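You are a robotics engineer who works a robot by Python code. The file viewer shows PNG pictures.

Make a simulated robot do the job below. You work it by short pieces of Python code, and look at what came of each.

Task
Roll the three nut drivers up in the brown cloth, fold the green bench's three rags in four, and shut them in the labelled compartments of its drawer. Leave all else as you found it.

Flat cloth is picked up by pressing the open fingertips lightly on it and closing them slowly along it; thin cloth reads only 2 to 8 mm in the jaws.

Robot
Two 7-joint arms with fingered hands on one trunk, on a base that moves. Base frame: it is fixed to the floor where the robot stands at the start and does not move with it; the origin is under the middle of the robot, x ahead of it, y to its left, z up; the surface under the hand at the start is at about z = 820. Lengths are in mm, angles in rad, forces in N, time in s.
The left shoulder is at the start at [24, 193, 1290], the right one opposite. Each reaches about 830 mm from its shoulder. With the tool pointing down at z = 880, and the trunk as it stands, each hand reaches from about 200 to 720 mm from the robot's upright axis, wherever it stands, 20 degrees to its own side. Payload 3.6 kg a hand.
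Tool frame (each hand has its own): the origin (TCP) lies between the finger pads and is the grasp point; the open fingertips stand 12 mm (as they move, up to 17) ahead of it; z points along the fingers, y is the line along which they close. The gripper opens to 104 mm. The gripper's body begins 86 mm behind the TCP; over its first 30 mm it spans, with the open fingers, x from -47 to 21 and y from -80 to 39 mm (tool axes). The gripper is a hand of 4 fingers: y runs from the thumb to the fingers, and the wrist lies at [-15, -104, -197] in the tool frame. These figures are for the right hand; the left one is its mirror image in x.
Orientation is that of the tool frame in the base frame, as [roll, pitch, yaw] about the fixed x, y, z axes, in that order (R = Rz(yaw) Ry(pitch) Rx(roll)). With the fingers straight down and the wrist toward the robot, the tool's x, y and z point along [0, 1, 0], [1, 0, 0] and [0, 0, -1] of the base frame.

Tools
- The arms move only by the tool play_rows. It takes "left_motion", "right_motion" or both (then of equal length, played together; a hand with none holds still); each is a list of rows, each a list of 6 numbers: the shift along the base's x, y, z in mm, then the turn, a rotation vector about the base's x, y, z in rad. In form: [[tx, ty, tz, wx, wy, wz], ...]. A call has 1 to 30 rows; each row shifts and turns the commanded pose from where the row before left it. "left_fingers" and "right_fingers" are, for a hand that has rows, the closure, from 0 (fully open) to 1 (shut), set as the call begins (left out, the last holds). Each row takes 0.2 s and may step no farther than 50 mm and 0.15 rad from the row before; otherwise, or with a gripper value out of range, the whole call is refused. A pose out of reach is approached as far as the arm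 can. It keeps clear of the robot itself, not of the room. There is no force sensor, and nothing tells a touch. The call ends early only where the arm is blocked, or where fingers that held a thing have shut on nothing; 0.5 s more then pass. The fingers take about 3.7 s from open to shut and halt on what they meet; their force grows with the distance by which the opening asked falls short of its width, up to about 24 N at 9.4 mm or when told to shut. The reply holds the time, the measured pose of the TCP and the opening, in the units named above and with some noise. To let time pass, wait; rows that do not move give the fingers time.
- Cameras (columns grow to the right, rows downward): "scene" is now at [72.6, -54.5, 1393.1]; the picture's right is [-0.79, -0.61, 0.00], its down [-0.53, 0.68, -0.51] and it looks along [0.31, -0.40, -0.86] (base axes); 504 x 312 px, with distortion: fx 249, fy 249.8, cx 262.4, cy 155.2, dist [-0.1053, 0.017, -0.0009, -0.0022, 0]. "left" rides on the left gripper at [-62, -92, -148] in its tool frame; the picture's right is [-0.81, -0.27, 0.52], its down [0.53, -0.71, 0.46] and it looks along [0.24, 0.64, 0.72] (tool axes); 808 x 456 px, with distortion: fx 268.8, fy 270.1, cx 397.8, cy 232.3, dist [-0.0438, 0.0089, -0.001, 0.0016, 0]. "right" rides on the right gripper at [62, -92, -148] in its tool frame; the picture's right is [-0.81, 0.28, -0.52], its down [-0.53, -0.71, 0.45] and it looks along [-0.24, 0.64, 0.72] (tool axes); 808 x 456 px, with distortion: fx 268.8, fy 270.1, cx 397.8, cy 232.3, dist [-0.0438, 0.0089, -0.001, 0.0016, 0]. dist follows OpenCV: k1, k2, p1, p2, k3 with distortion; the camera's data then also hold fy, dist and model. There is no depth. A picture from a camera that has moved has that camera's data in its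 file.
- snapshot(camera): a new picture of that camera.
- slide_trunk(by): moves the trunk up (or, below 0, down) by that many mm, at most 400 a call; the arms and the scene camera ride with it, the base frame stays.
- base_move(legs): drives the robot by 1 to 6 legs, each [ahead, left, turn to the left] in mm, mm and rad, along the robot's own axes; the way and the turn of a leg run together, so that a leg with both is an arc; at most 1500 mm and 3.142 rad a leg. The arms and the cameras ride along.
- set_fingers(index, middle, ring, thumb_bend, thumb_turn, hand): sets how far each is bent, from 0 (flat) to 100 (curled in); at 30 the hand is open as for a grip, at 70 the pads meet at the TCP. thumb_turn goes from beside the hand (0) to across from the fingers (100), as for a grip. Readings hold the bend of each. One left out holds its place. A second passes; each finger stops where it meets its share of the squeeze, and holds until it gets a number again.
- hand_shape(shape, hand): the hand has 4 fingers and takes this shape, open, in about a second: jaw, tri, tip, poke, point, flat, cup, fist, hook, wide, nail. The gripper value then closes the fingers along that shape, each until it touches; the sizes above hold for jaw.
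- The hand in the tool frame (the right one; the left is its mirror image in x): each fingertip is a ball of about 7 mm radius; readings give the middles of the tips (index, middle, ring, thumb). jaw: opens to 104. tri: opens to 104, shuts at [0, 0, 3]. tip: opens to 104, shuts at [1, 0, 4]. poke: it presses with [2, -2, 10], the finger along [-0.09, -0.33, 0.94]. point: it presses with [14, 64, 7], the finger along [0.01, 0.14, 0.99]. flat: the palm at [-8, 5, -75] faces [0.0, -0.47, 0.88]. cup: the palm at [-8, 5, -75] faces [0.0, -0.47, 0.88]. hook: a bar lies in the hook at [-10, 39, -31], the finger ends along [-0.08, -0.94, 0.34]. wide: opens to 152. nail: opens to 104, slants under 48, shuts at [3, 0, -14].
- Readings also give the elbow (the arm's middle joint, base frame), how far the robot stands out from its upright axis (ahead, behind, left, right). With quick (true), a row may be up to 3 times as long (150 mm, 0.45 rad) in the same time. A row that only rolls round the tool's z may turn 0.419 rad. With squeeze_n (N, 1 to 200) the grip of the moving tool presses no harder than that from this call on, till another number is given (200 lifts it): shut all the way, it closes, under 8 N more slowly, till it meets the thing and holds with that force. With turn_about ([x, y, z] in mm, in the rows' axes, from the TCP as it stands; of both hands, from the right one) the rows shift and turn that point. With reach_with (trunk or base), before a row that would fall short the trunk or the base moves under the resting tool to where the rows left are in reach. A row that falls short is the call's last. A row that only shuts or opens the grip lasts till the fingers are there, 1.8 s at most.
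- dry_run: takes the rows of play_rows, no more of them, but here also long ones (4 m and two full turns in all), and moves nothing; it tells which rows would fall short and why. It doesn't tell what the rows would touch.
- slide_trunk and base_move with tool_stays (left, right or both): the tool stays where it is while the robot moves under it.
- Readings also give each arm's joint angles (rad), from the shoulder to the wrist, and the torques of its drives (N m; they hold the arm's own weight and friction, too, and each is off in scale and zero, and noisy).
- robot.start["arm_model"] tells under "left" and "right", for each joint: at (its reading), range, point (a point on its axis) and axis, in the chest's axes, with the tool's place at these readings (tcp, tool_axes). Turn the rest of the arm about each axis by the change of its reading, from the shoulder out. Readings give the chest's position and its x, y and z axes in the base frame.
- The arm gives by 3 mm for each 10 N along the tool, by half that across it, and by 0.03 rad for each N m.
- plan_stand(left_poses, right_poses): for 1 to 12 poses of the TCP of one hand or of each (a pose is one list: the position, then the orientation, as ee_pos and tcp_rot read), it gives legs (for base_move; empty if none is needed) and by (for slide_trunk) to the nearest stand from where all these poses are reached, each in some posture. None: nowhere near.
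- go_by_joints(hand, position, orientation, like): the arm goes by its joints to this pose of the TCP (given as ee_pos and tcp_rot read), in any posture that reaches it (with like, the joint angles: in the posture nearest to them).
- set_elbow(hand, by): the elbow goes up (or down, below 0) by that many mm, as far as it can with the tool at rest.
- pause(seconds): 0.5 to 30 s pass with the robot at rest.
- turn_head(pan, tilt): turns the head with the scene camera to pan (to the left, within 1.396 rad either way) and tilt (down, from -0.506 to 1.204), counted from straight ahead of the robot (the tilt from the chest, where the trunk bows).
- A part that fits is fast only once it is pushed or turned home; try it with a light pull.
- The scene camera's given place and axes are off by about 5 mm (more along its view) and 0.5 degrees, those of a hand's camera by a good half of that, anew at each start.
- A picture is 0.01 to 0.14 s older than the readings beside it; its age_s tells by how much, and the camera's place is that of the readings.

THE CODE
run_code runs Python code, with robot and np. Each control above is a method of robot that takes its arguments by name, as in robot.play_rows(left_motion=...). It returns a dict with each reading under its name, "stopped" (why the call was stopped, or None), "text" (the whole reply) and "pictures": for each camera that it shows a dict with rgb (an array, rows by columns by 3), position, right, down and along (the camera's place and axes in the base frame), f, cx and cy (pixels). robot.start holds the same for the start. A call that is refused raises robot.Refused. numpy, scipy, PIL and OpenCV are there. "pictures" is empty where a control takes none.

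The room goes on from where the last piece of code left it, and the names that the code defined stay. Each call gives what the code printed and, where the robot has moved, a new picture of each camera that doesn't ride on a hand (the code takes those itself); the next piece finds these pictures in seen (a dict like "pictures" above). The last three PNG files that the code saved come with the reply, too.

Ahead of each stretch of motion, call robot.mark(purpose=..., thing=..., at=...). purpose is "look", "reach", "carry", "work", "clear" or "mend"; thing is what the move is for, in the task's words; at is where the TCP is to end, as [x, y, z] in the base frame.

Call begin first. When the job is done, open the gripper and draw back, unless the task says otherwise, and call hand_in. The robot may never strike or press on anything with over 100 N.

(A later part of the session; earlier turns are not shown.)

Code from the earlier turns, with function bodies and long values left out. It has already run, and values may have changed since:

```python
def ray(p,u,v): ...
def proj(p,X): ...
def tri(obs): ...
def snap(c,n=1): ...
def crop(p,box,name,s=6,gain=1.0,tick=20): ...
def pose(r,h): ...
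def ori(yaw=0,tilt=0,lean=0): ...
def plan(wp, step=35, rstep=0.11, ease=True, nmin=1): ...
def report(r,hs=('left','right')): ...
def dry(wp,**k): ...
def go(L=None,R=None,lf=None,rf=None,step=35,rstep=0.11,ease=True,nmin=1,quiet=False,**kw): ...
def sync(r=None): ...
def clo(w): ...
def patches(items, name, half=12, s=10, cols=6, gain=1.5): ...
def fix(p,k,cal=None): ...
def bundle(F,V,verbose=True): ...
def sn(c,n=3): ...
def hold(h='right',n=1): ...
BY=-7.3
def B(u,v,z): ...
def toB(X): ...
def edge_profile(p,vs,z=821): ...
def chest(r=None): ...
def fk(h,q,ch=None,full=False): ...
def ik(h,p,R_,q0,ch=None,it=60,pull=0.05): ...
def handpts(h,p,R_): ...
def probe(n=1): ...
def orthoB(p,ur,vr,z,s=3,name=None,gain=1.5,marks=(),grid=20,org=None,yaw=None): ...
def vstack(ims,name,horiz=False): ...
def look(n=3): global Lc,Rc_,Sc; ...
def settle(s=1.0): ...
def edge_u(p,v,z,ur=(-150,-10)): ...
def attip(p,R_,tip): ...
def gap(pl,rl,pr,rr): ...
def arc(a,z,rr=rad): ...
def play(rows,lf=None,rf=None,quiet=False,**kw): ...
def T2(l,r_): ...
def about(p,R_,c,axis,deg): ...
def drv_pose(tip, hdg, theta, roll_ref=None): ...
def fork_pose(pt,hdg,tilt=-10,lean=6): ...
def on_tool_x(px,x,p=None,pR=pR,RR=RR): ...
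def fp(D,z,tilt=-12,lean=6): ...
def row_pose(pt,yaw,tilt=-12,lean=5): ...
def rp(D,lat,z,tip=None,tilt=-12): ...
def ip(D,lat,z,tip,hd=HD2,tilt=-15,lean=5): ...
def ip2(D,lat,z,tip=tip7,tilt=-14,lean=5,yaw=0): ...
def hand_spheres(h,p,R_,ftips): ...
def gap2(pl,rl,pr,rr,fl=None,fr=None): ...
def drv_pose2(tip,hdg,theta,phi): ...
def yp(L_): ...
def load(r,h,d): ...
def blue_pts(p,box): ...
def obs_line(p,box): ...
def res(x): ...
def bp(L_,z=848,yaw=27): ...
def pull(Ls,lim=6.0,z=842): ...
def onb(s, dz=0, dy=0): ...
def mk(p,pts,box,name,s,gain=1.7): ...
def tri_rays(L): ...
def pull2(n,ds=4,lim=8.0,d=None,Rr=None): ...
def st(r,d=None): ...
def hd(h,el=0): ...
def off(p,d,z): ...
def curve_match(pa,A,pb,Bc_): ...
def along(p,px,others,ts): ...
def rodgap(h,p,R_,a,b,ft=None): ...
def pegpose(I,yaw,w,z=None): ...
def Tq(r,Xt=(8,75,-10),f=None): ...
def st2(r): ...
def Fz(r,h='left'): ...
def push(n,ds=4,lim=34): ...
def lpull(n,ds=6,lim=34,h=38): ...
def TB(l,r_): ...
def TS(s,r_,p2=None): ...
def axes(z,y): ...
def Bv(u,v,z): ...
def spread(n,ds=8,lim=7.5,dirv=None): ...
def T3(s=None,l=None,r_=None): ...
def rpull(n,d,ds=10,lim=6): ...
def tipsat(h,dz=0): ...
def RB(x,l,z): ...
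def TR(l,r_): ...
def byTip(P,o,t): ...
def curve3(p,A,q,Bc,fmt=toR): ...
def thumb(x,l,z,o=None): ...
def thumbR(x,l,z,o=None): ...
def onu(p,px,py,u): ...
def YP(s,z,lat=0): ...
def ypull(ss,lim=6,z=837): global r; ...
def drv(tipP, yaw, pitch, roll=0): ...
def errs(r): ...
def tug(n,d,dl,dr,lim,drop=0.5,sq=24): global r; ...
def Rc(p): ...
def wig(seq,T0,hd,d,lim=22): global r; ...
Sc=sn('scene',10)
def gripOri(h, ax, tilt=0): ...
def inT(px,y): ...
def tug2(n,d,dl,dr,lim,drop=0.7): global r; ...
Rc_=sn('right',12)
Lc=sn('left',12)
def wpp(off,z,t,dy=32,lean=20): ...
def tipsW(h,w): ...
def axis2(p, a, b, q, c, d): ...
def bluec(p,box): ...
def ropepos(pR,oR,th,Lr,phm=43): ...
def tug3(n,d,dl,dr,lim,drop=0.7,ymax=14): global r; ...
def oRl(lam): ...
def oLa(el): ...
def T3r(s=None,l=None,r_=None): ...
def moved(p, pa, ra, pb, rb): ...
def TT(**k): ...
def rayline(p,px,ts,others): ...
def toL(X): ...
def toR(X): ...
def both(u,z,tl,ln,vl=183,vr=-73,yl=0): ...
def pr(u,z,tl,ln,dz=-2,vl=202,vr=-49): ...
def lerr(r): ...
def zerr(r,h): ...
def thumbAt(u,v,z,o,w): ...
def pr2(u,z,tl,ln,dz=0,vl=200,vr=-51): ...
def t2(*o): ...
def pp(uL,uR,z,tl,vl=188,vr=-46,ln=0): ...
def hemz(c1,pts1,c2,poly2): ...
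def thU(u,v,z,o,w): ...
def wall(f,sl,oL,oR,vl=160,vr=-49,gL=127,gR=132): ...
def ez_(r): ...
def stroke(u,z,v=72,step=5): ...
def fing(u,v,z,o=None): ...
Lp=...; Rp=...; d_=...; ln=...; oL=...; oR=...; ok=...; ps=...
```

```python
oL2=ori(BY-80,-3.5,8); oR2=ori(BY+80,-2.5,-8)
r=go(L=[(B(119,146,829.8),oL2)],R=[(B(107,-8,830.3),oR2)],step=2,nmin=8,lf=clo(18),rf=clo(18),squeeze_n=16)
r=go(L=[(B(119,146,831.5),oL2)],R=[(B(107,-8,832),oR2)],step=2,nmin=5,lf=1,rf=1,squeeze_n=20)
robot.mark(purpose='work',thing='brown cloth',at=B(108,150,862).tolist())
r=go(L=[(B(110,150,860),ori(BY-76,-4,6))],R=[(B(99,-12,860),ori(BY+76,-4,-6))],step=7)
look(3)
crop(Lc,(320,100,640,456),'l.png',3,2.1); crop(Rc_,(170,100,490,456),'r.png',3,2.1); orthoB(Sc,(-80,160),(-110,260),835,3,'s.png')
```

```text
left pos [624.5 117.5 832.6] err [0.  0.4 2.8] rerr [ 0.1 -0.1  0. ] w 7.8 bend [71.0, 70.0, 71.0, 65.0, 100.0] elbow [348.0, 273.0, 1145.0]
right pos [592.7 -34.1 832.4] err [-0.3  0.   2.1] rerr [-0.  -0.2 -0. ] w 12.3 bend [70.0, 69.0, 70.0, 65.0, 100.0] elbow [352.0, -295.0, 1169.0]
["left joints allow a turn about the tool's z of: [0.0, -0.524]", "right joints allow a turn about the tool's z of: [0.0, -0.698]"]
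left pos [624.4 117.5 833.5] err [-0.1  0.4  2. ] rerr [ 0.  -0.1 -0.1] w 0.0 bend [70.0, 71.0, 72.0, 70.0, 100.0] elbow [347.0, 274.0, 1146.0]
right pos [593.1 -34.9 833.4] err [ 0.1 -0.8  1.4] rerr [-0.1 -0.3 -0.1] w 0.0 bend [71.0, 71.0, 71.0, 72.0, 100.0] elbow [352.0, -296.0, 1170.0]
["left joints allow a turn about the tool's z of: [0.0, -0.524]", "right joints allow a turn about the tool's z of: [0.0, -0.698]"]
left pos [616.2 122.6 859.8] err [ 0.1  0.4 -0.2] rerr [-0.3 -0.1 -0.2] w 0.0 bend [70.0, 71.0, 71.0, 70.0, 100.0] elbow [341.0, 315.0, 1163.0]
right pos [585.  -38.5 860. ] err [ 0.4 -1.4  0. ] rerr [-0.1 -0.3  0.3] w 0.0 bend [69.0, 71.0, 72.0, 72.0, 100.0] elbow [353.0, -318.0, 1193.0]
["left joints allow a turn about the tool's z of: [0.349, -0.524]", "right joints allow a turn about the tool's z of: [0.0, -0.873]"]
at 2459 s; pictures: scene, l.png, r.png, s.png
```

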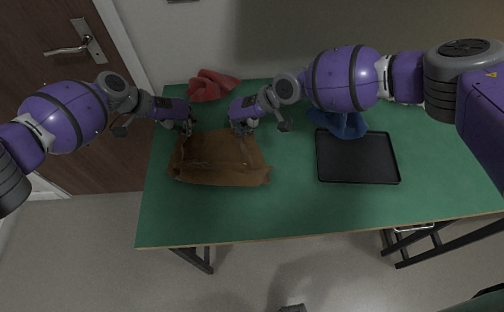

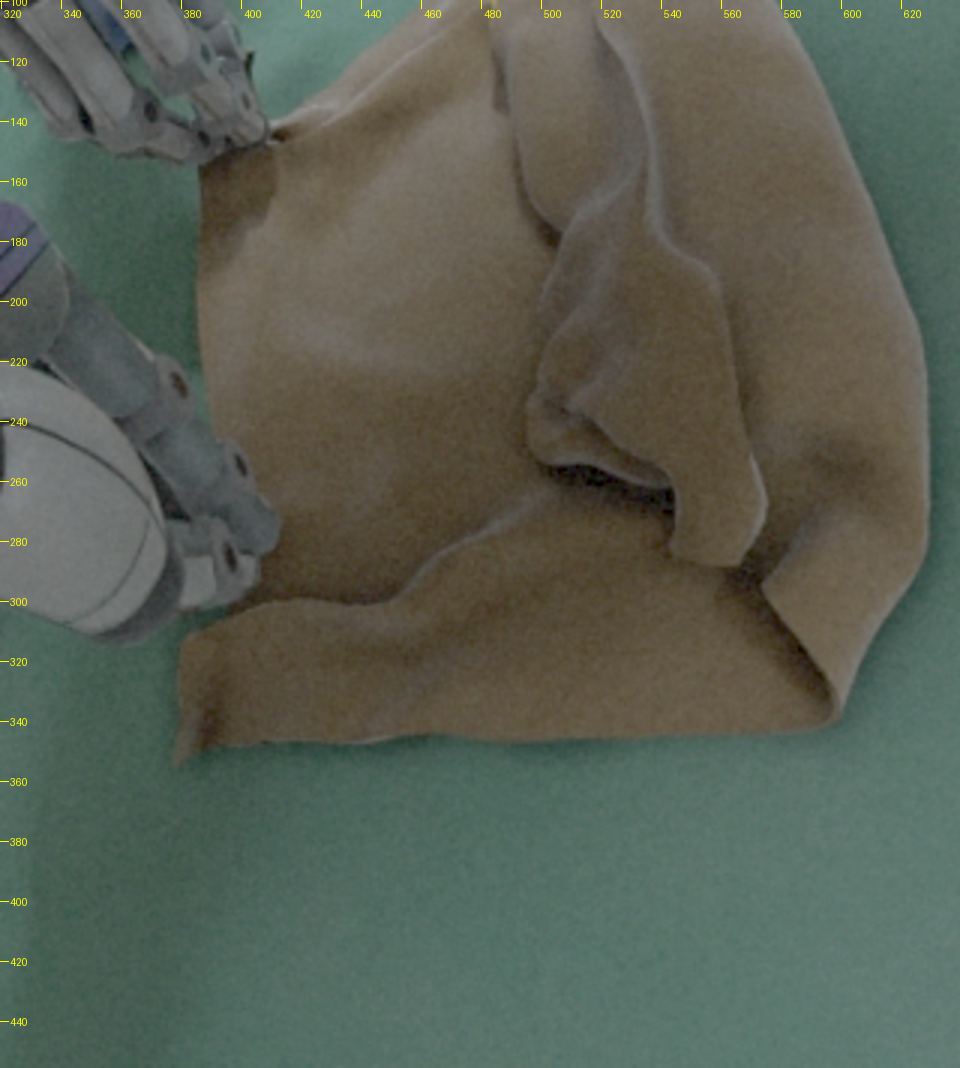

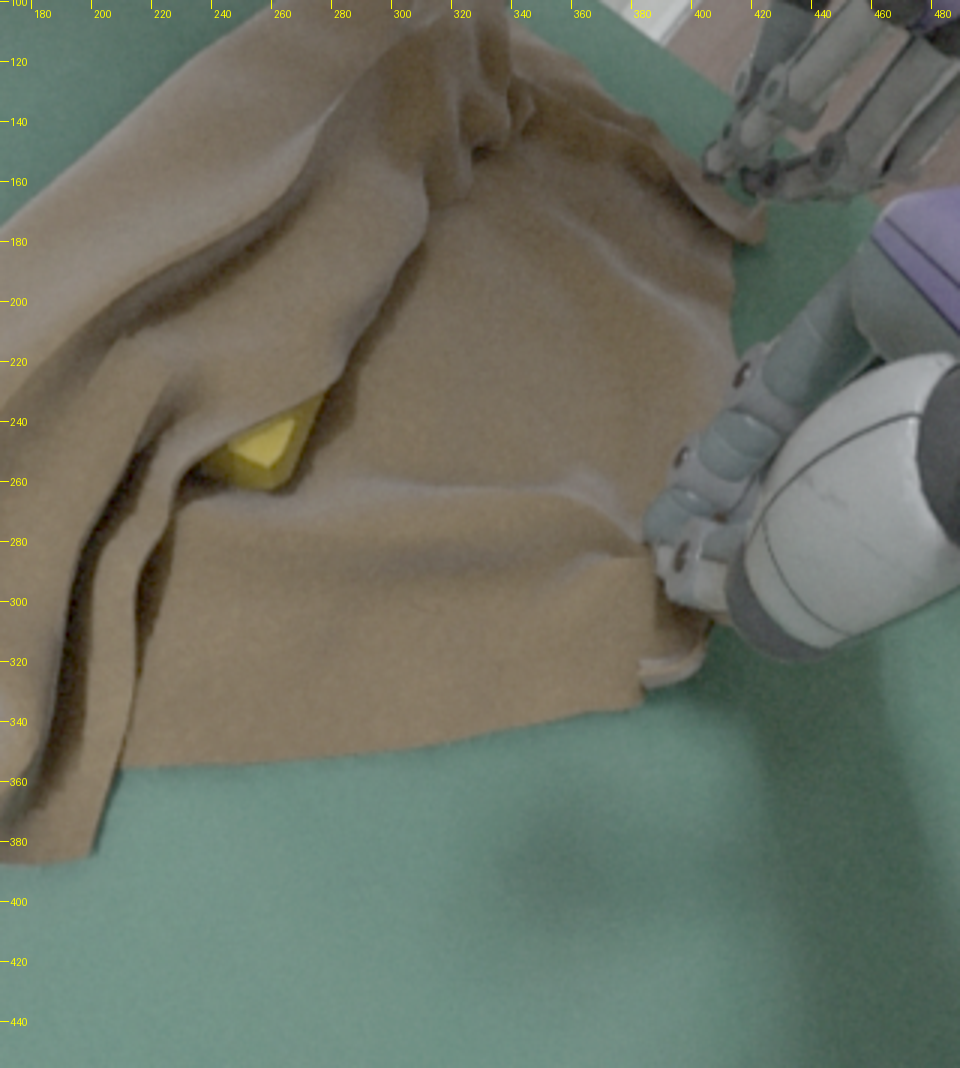

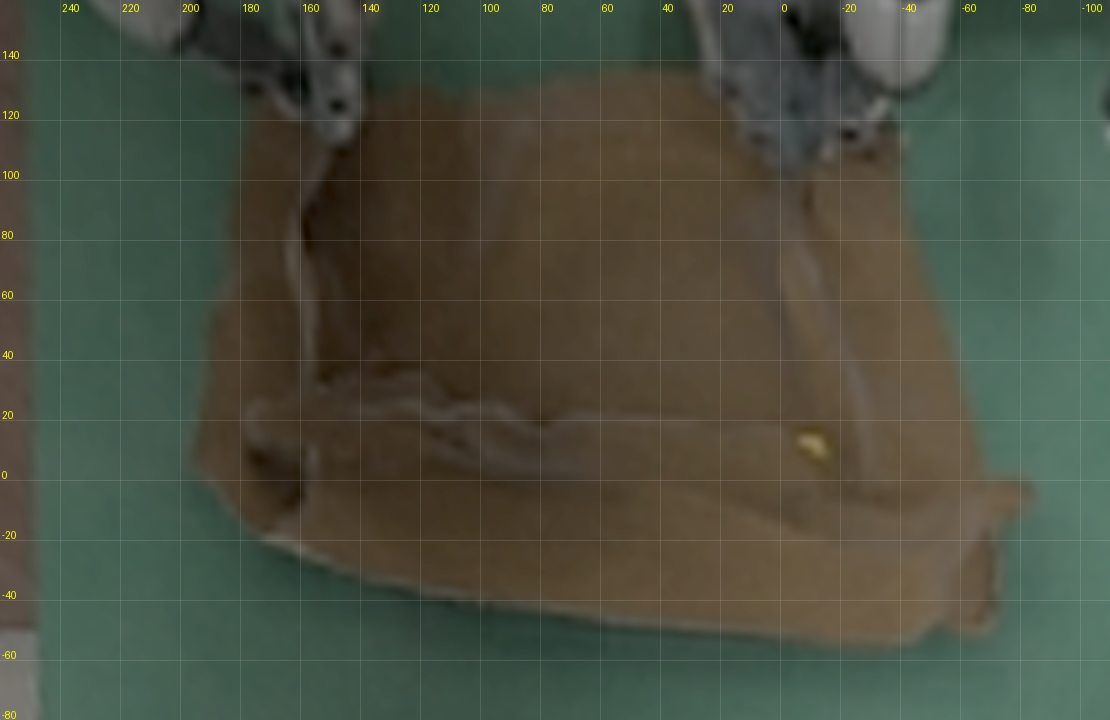

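```python
oL=ori(BY-80,-2.2,8)
robot.mark(purpose='mend',thing='brown cloth',at=B(114,146,830).tolist())
r=go(L=[(B(113,146,846),oL)],step=4,nmin=8,lf=clo(50),quiet=True)
r=go(L=[(B(113,146,830),oL)],step=4)
r=go(L=[(B(114,140,829.3),ori(BY-80,-3.5,8))],step=2,nmin=8,lf=clo(20),squeeze_n=16)
look(3)
crop(Lc,(320,190,520,390),'l.png',5,2.1); crop(Rc_,(330,90,490,250),'r.png',6,2.1)
```

```text
left pos [619.4 118.  833.6] err [0.9 0.1 3.6] rerr [ 0.2 -0.   0.1] w 50.4 bend [51.0, 51.0, 51.0, 51.0, 100.0] elbow [346.0, 286.0, 1149.0]
["left joints allow a turn about the tool's z of: [0.175, -0.524]"]
left pos [619.5 112.2 832. ] err [0.7 0.4 2.7] rerr [-0.1  0.   0. ] w 9.8 bend [71.0, 69.0, 70.0, 65.0, 100.0] elbow [345.0, 283.0, 1145.0]
["left joints allow a turn about the tool's z of: [0.175, -0.524]"]
at 2464 s; pictures: scene, l.png, r.png
```

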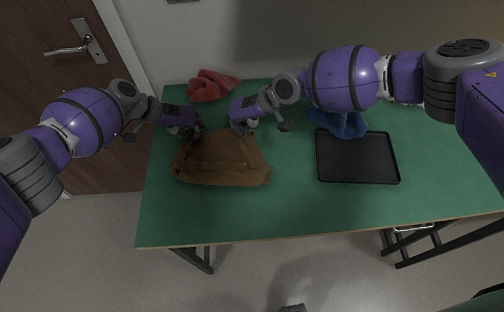

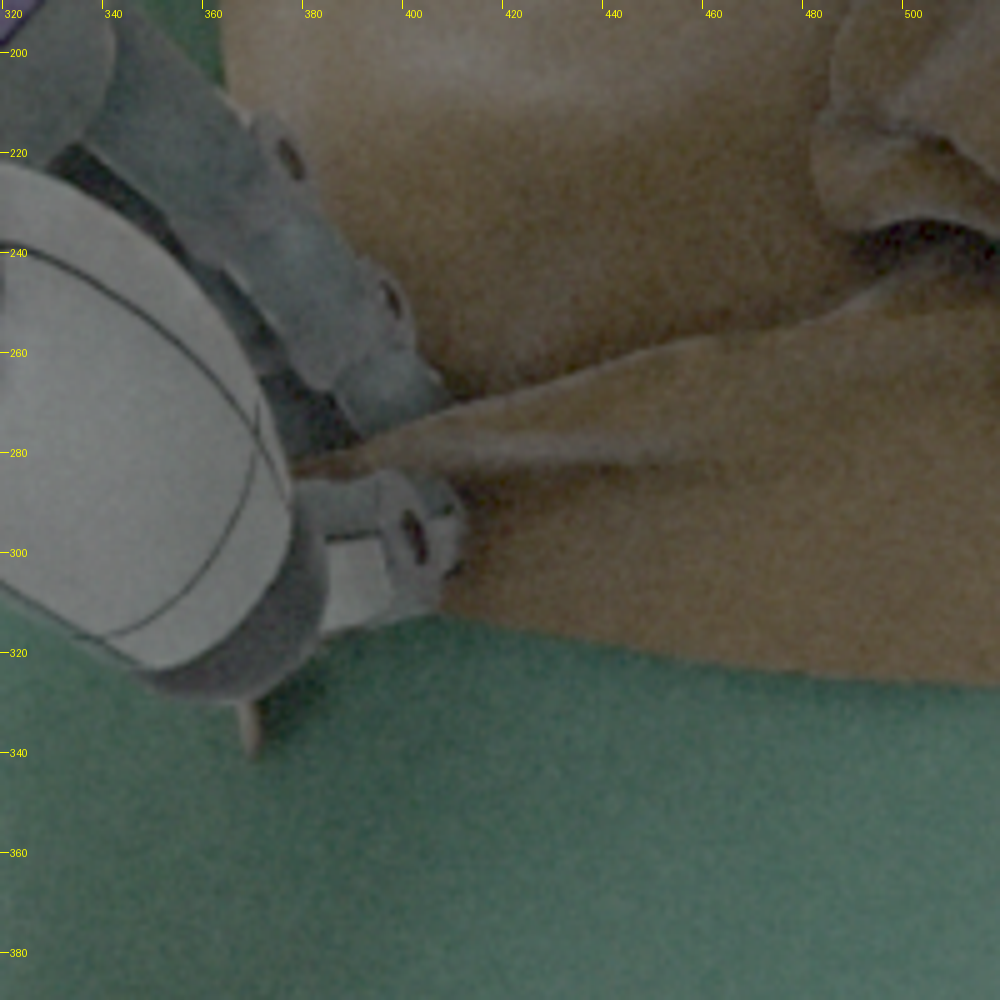

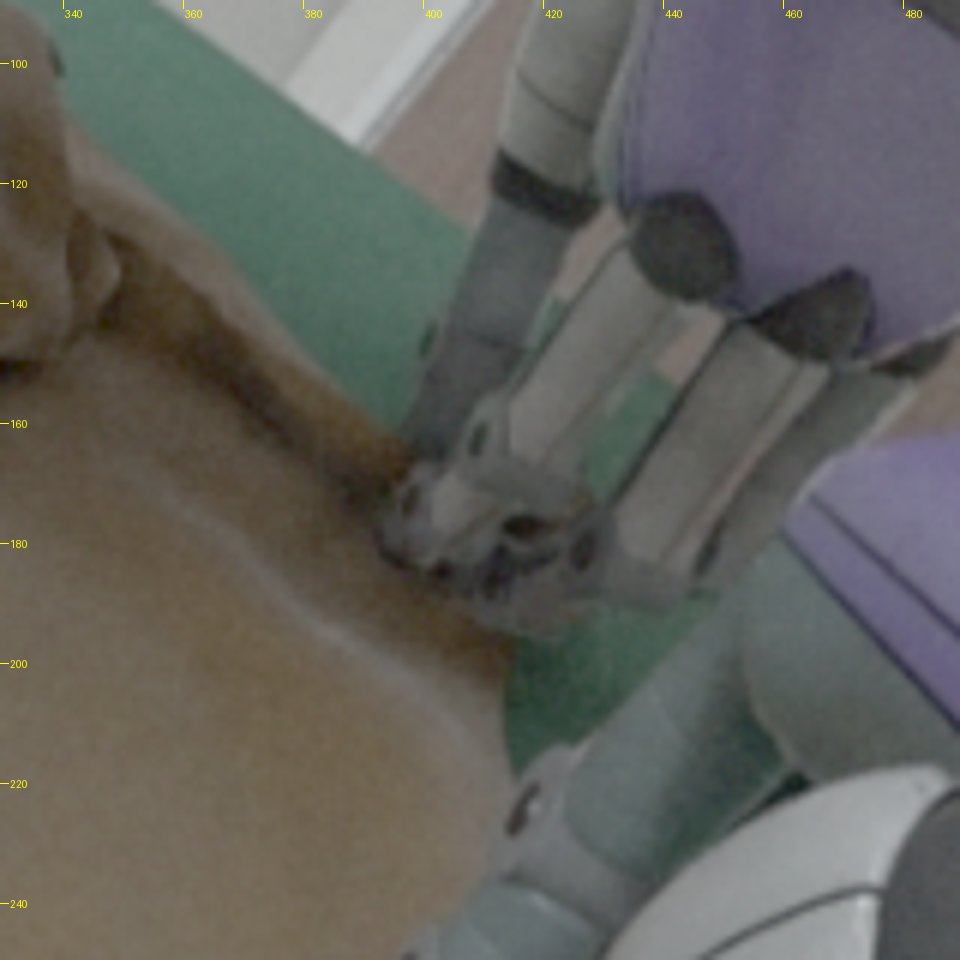

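```python
def pv(u,z,ln,du=8,vl=150,vr=-14,ps=76): return (B(u+du,vl,z),ori(BY-ps,-4,ln)),(B(u,vr,z),ori(BY+ps,-4,-ln))
r=go(L=[(B(114,140,831),ori(BY-80,-3.5,8))],step=2,nmin=5,lf=1,squeeze_n=20)
r=go(L=[(B(106,146,860),ori(BY-76,-4,8))],step=7,quiet=True)
W=[pv(72,892,12,vl=148,vr=-13),pv(35,912,18),pv(5,916,22)]
Lp=[w[0] for w in W]; Rp=[w[1] for w in W]
d_=dry({'left':Lp,'right':Rp},step=10)
if 'every row' in d_['text']:
    robot.mark(purpose='work',thing='brown cloth',at=Lp[-1][0].tolist())
    r=go(L=Lp,R=Rp,step=10)
    look(3)
    crop(Lc,(340,60,660,400),'l.png',3,2.1); crop(Rc_,(150,60,470,400),'r.png',3,2.1); crop(Sc,(140,120,290,200),'s.png',8,1.7)
```

```text
left pos [619.  111.1 833.7] err [ 0.2 -0.7  2.7] rerr [-0.2  0.  -0.1] w 0.0 bend [70.0, 71.0, 72.0, 68.0, 100.0] elbow [345.0, 285.0, 1146.0]
["left joints allow a turn about the tool's z of: [0.175, -0.524]"]
dry 14 every row is in reach
left fingertips at the last pose, as now bent (base frame): [[517.0, 128.0, 909.0], [532.0, 134.0, 916.0], [546.0, 139.0, 926.0], [520.0, 141.0, 913.0]]
right fingertips at the last pose, as now bent (base frame): [[490.0, -20.0, 910.0], [503.0, -30.0, 916.0], [515.0, -38.0, 926.0], [490.0, -29.0, 915.0]]
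left pos [519.7 135.  916.1] err [-0.2  0.5  0.1] rerr [-0.3  0.1 -0.1] w 0.0 bend [68.0, 71.0, 72.0, 69.0, 100.0] elbow [269.0, 435.0, 1224.0]
right pos [490.9 -28.5 915.7] err [-0.2 -1.4 -0.3] rerr [ 0.2 -0.1 -0.2] w 0.0 bend [69.0, 71.0, 72.0, 72.0, 100.0] elbow [310.0, -379.0, 1185.0]
["left joints allow a turn about the tool's z of: [3.665, 0.0]", "right joints allow a turn about the tool's z of: [2.618, -0.524]"]
at 2471 s; pictures: scene, l.png, r.png, s.png
```

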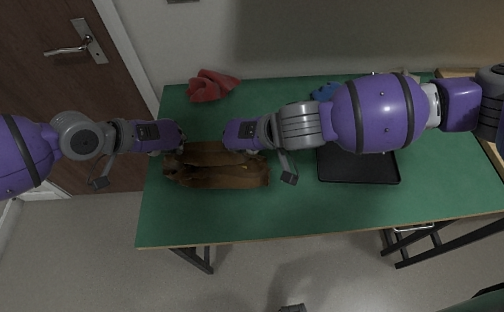

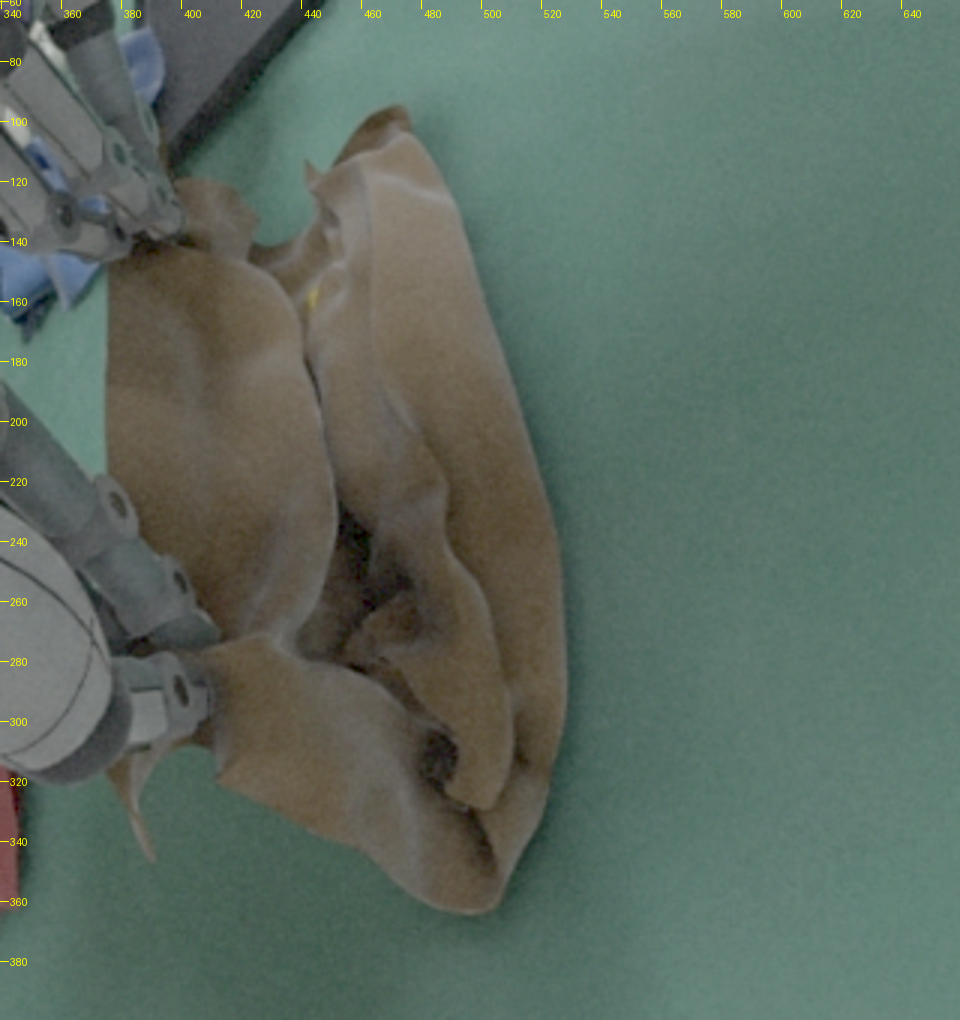

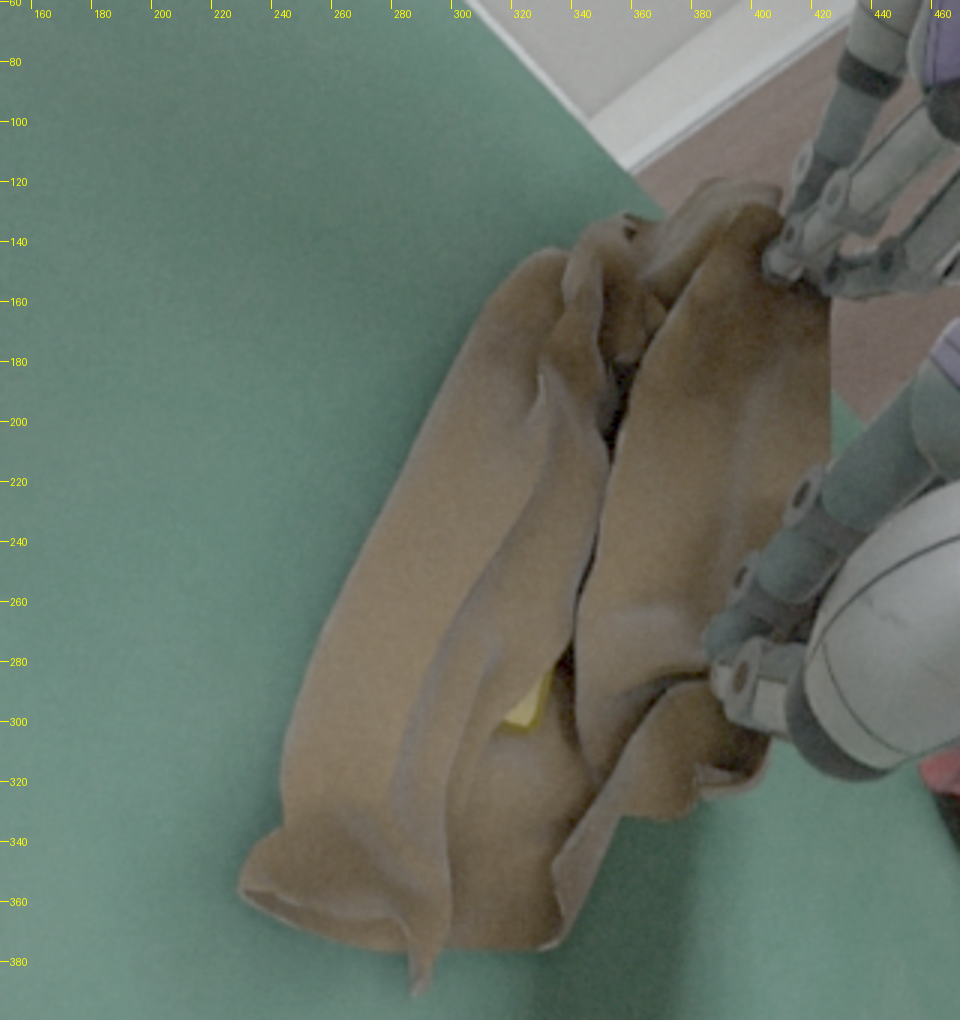

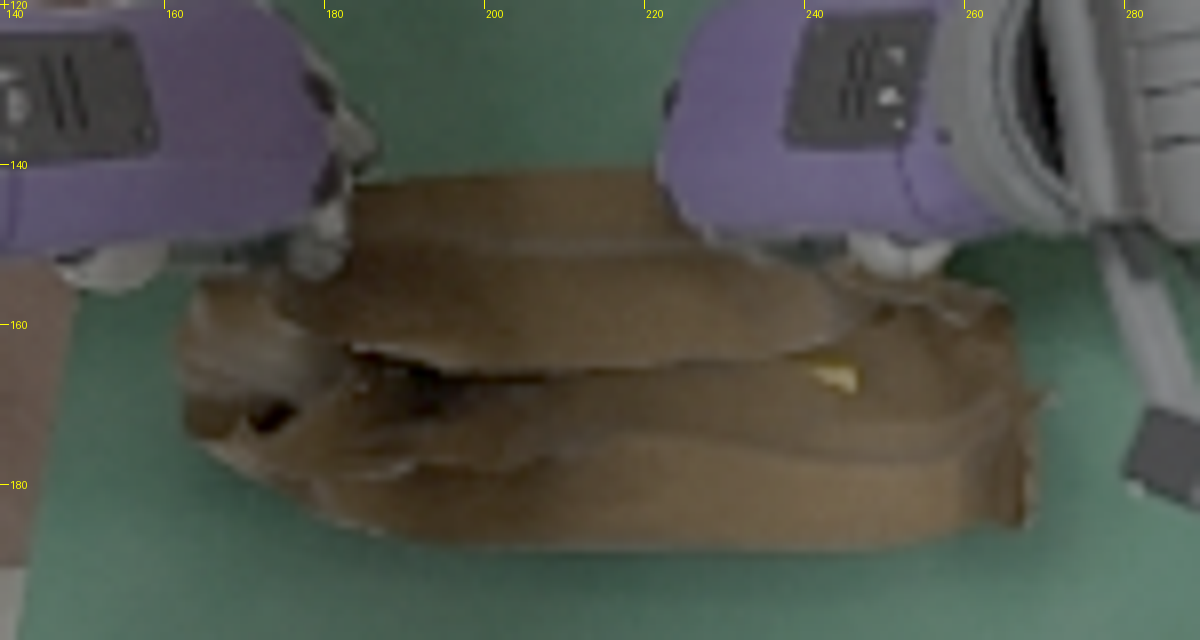

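```python
W=[pv(-36,917,28,du=4,vl=152,vr=-15),pv(-65,893,34,du=4,vl=152,vr=-15),pv(-78,866,38,du=4,vl=152,vr=-15)]
Lp=[w[0] for w in W]; Rp=[w[1] for w in W]
d_=dry({'left':Lp,'right':Rp},step=10); print(gap2(*Lp[-1],*Rp[-1]))
if 'every row' in d_['text']:
    robot.mark(purpose='work',thing='brown cloth',at=Lp[-1][0].tolist())
    r=go(L=Lp,R=Rp,step=10)
    look(3)
    crop(Lc,(280,60,600,400),'l.png',3,2.1); crop(Rc_,(210,60,530,400),'r.png',3,2.1); crop(Sc,(140,130,290,220),'s.png',8,1.7)
```

```text
dry 13 every row is in reach
left fingertips at the last pose, as now bent (base frame): [[433.0, 141.0, 858.0], [445.0, 148.0, 869.0], [456.0, 152.0, 883.0], [434.0, 154.0, 864.0]]
right fingertips at the last pose, as now bent (base frame): [[409.0, -11.0, 860.0], [420.0, -20.0, 870.0], [428.0, -27.0, 883.0], [407.0, -19.0, 865.0]]
(np.float64(68.2), 15, 15)
left pos [434.1 147.9 866. ] err [0.3 0.3 0. ] rerr [ 0.  -0.1 -0. ] w 0.0 bend [68.0, 71.0, 72.0, 69.0, 100.0] elbow [164.0, 463.0, 1152.0]
right pos [408.8 -17.9 866. ] err [ 0.2 -0.3  0. ] rerr [0.1 0.1 0.1] w 0.0 bend [70.0, 71.0, 72.0, 72.0, 100.0] elbow [267.0, -365.0, 1103.0]
["left joints allow a turn about the tool's z of: [4.014, -1.396]", "right joints allow a turn about the tool's z of: [2.269, -4.189]"]
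at 2474 s; pictures: scene, l.png, r.png, s.png
```

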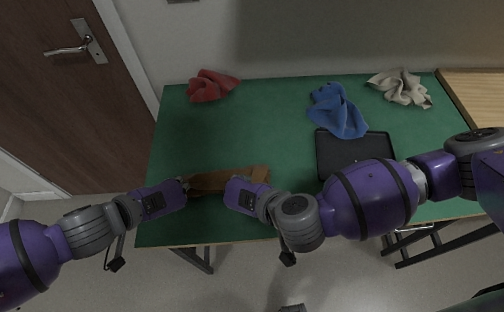

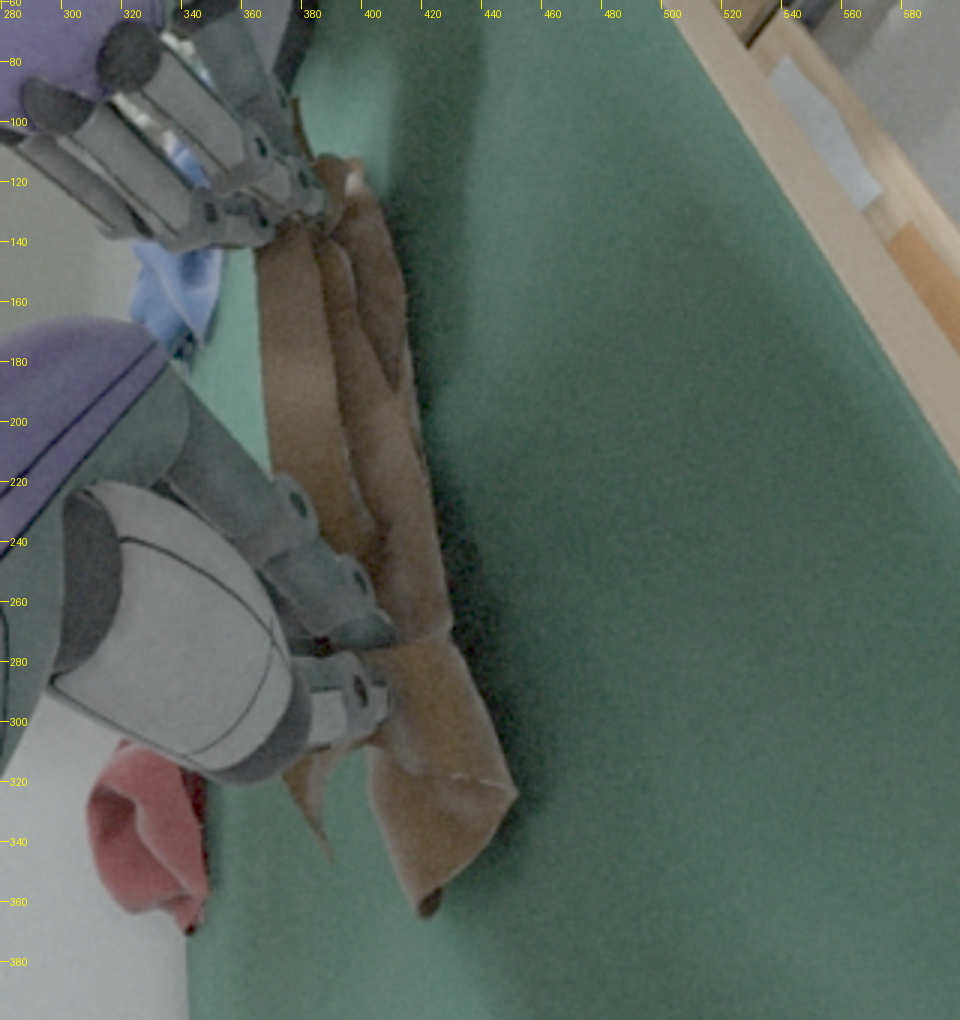

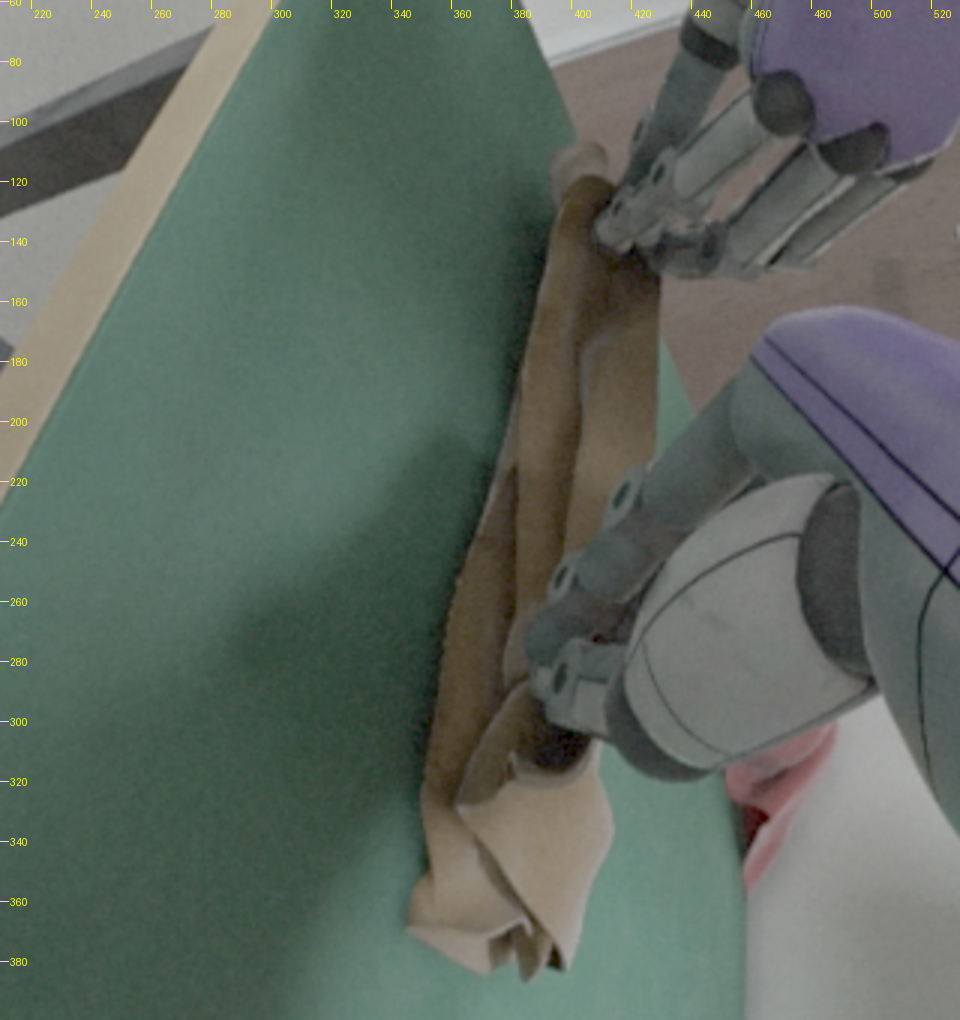

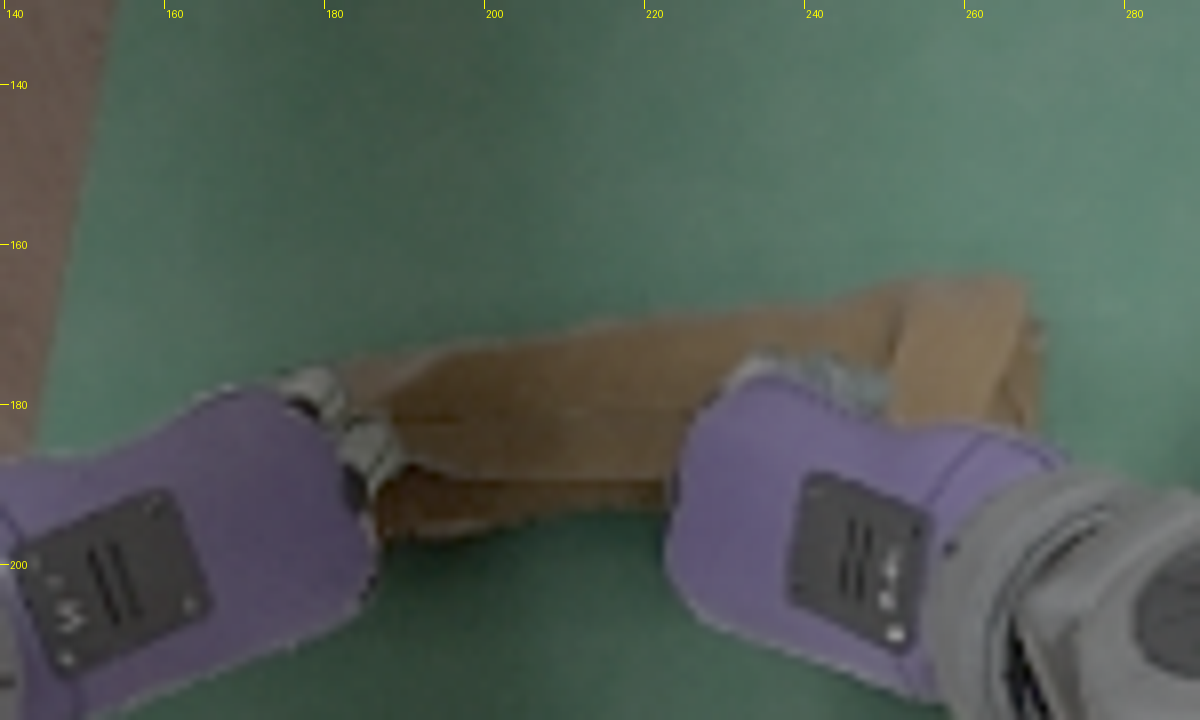

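```python
for ln in (68,60,52):
    W=[pv(-84,860,(38+ln)/2,du=2,vl=152,vr=-15),pv(-88,852,ln,du=2,vl=152,vr=-15)]
    Lp=[w[0] for w in W]; Rp=[w[1] for w in W]
    d_=dry({'left':Lp,'right':Rp},step=10); print(gap2(*Lp[-1],*Rp[-1]))
    if 'every row' in d_['text']: break
for h,P in (('left',Lp[-1]),('right',Rp[-1])):
    sx=1 if h=='right' else -1
    print([np.round(toB(P[0]+P[1].apply(np.array(q)*[sx,1,1]))) for q in [(62,-92,-148),(21,-80,-86),(24,39,-86),(-15,-104,-197)]])
if 'every row' in d_['text']:
    robot.mark(purpose='work',thing='brown cloth',at=Lp[-1][0].tolist())
    r=go(L=Lp,R=Rp,step=10,rstep=0.08)
    look(3)
    crop(Lc,(260,60,560,400),'l.png',3,2.1); crop(Rc_,(250,60,550,400),'r.png',3,2.1); orthoB(Sc,(-140,60),(-110,260),835,3,'s.png')
```

```text
dry 6 every row is in reach
left fingertips at the last pose, as now bent (base frame): [[425.0, 143.0, 845.0], [430.0, 149.0, 860.0], [432.0, 153.0, 878.0], [423.0, 156.0, 850.0]]
right fingertips at the last pose, as now bent (base frame): [[402.0, -12.0, 845.0], [407.0, -18.0, 861.0], [408.0, -23.0, 878.0], [398.0, -18.0, 851.0]]
(np.float64(50.1), 15, 15)
[array([-264.,  202.,  844.]), array([-191.,  209.,  859.]), array([-163.,   93.,  865.]), array([-284.,  216.,  932.])]
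[array([-266.,  -65.,  844.]), array([-193.,  -72.,  859.]), array([-165.,   44.,  865.]), array([-286.,  -79.,  932.])]
left pos [421.9 149.7 851. ] err [-0.   0.6 -1. ] rerr [-0.   0.2  0.1] w 0.0 bend [67.0, 71.0, 72.0, 70.0, 100.0] elbow [-7.0, 361.0, 1038.0]
right pos [398.9 -16.5 851.7] err [ 0.2 -0.2 -0.3] rerr [ 0.1 -0.1  0. ] w 0.0 bend [70.0, 71.0, 72.0, 72.0, 100.0] elbow [239.0, -316.0, 1047.0]
["left joints allow a turn about the tool's z of: [2.793, -0.698]", "right joints allow a turn about the tool's z of: [1.92, -2.793]"]
at 2476 s; pictures: scene, l.png, r.png, s.png
```

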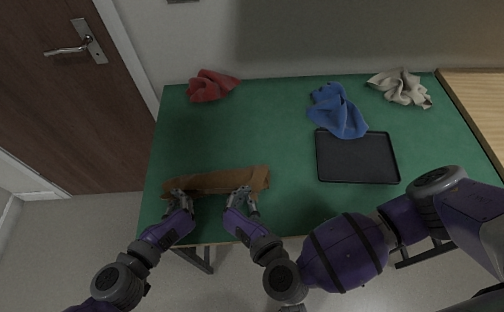

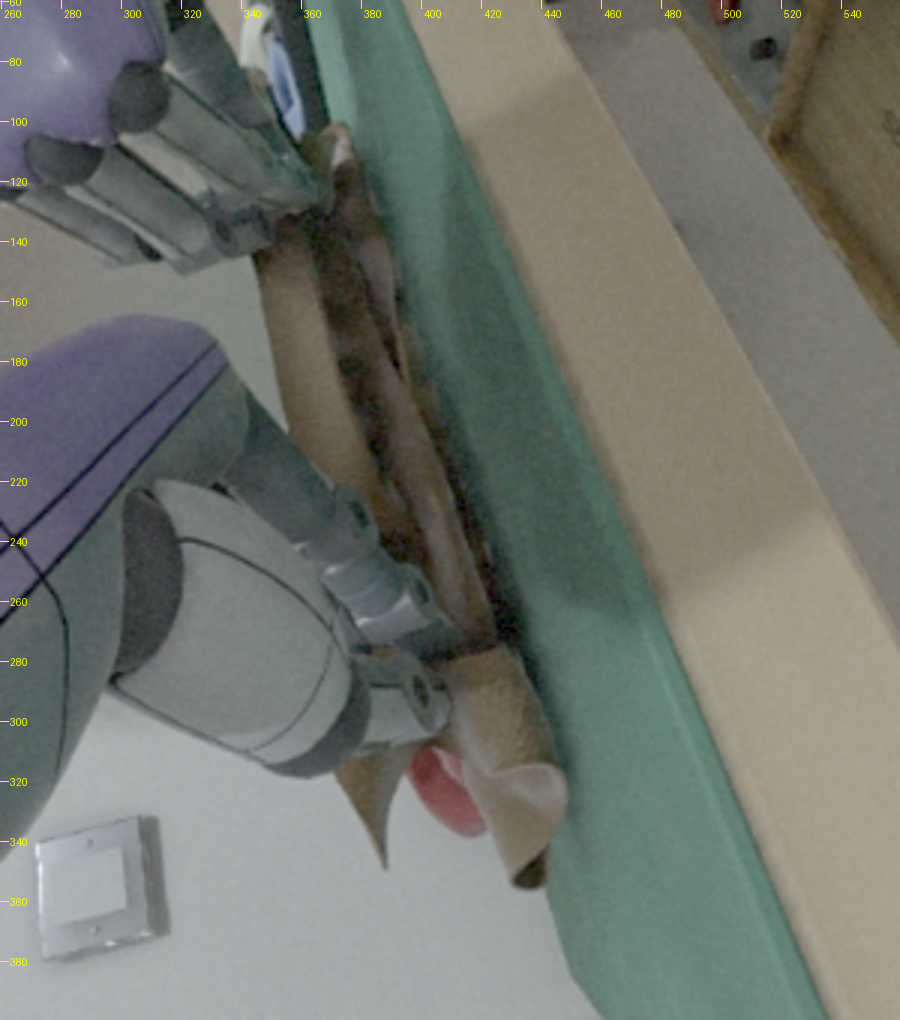

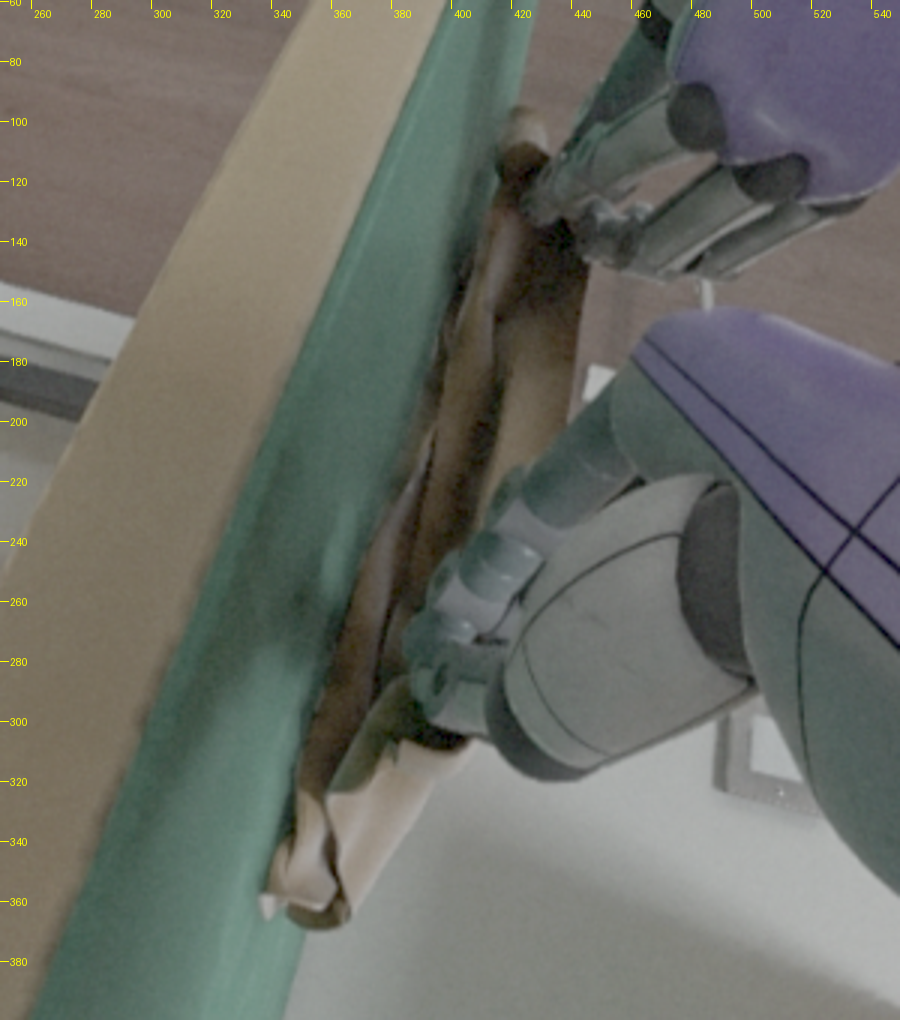

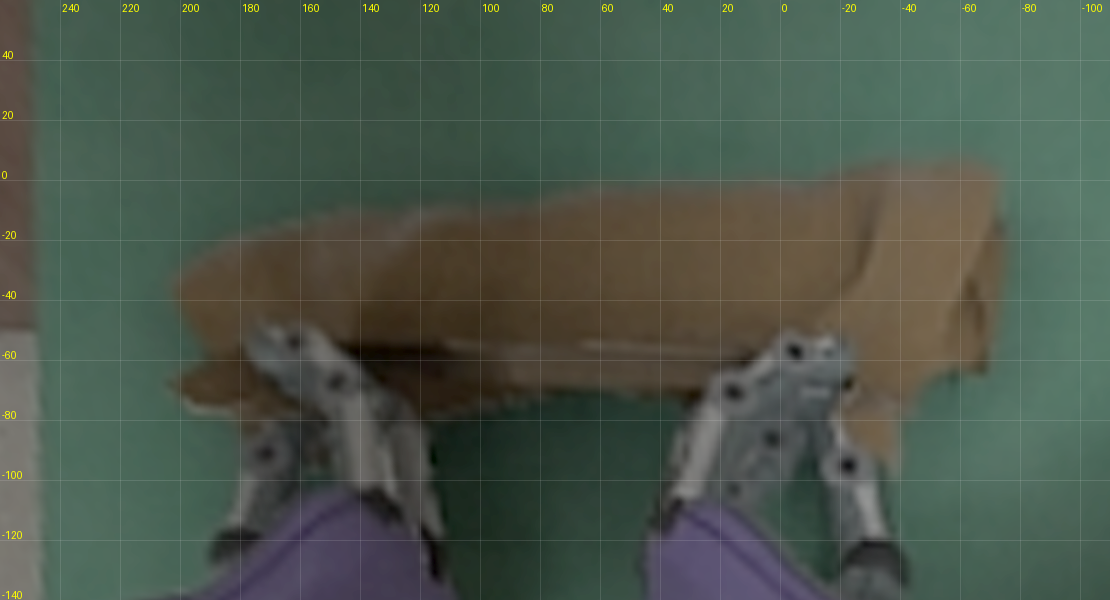

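```python
robot.mark(purpose='clear',thing='brown cloth',at=B(-125,165,905).tolist())
a,b=pv(-92,853,68,du=2,vl=152,vr=-15)
r=go(L=[a],R=[b],step=2,nmin=6,lf=clo(28),rf=clo(28),quiet=True)
W=[pv(-122,862,62,du=2,vl=154,vr=-17),pv(-125,910,35,du=2,vl=170,vr=-40,ps=55)]
Lp=[w[0] for w in W]; Rp=[w[1] for w in W]
d_=dry({'left':Lp,'right':Rp},step=14)
if 'every row' in d_['text']:
    r=go(L=Lp,R=Rp,step=[9,16],quiet=True)
    look(3)
    crop(Lc,(330,40,630,380),'l.png',3,2.1); crop(Rc_,(180,40,480,380),'r.png',3,2.1); orthoB(Sc,(-140,60),(-110,260),835,3,'s.png')
```

```text
dry 9 every row is in reach
left fingertips at the last pose, as now bent (base frame): [[395.0, 152.0, 904.0], [407.0, 159.0, 914.0], [417.0, 165.0, 927.0], [379.0, 192.0, 905.0]]
right fingertips at the last pose, as now bent (base frame): [[371.0, -20.0, 905.0], [381.0, -29.0, 914.0], [389.0, -38.0, 927.0], [345.0, -54.0, 906.0]]
at 2481 s; pictures: scene, l.png, r.png, s.png
```

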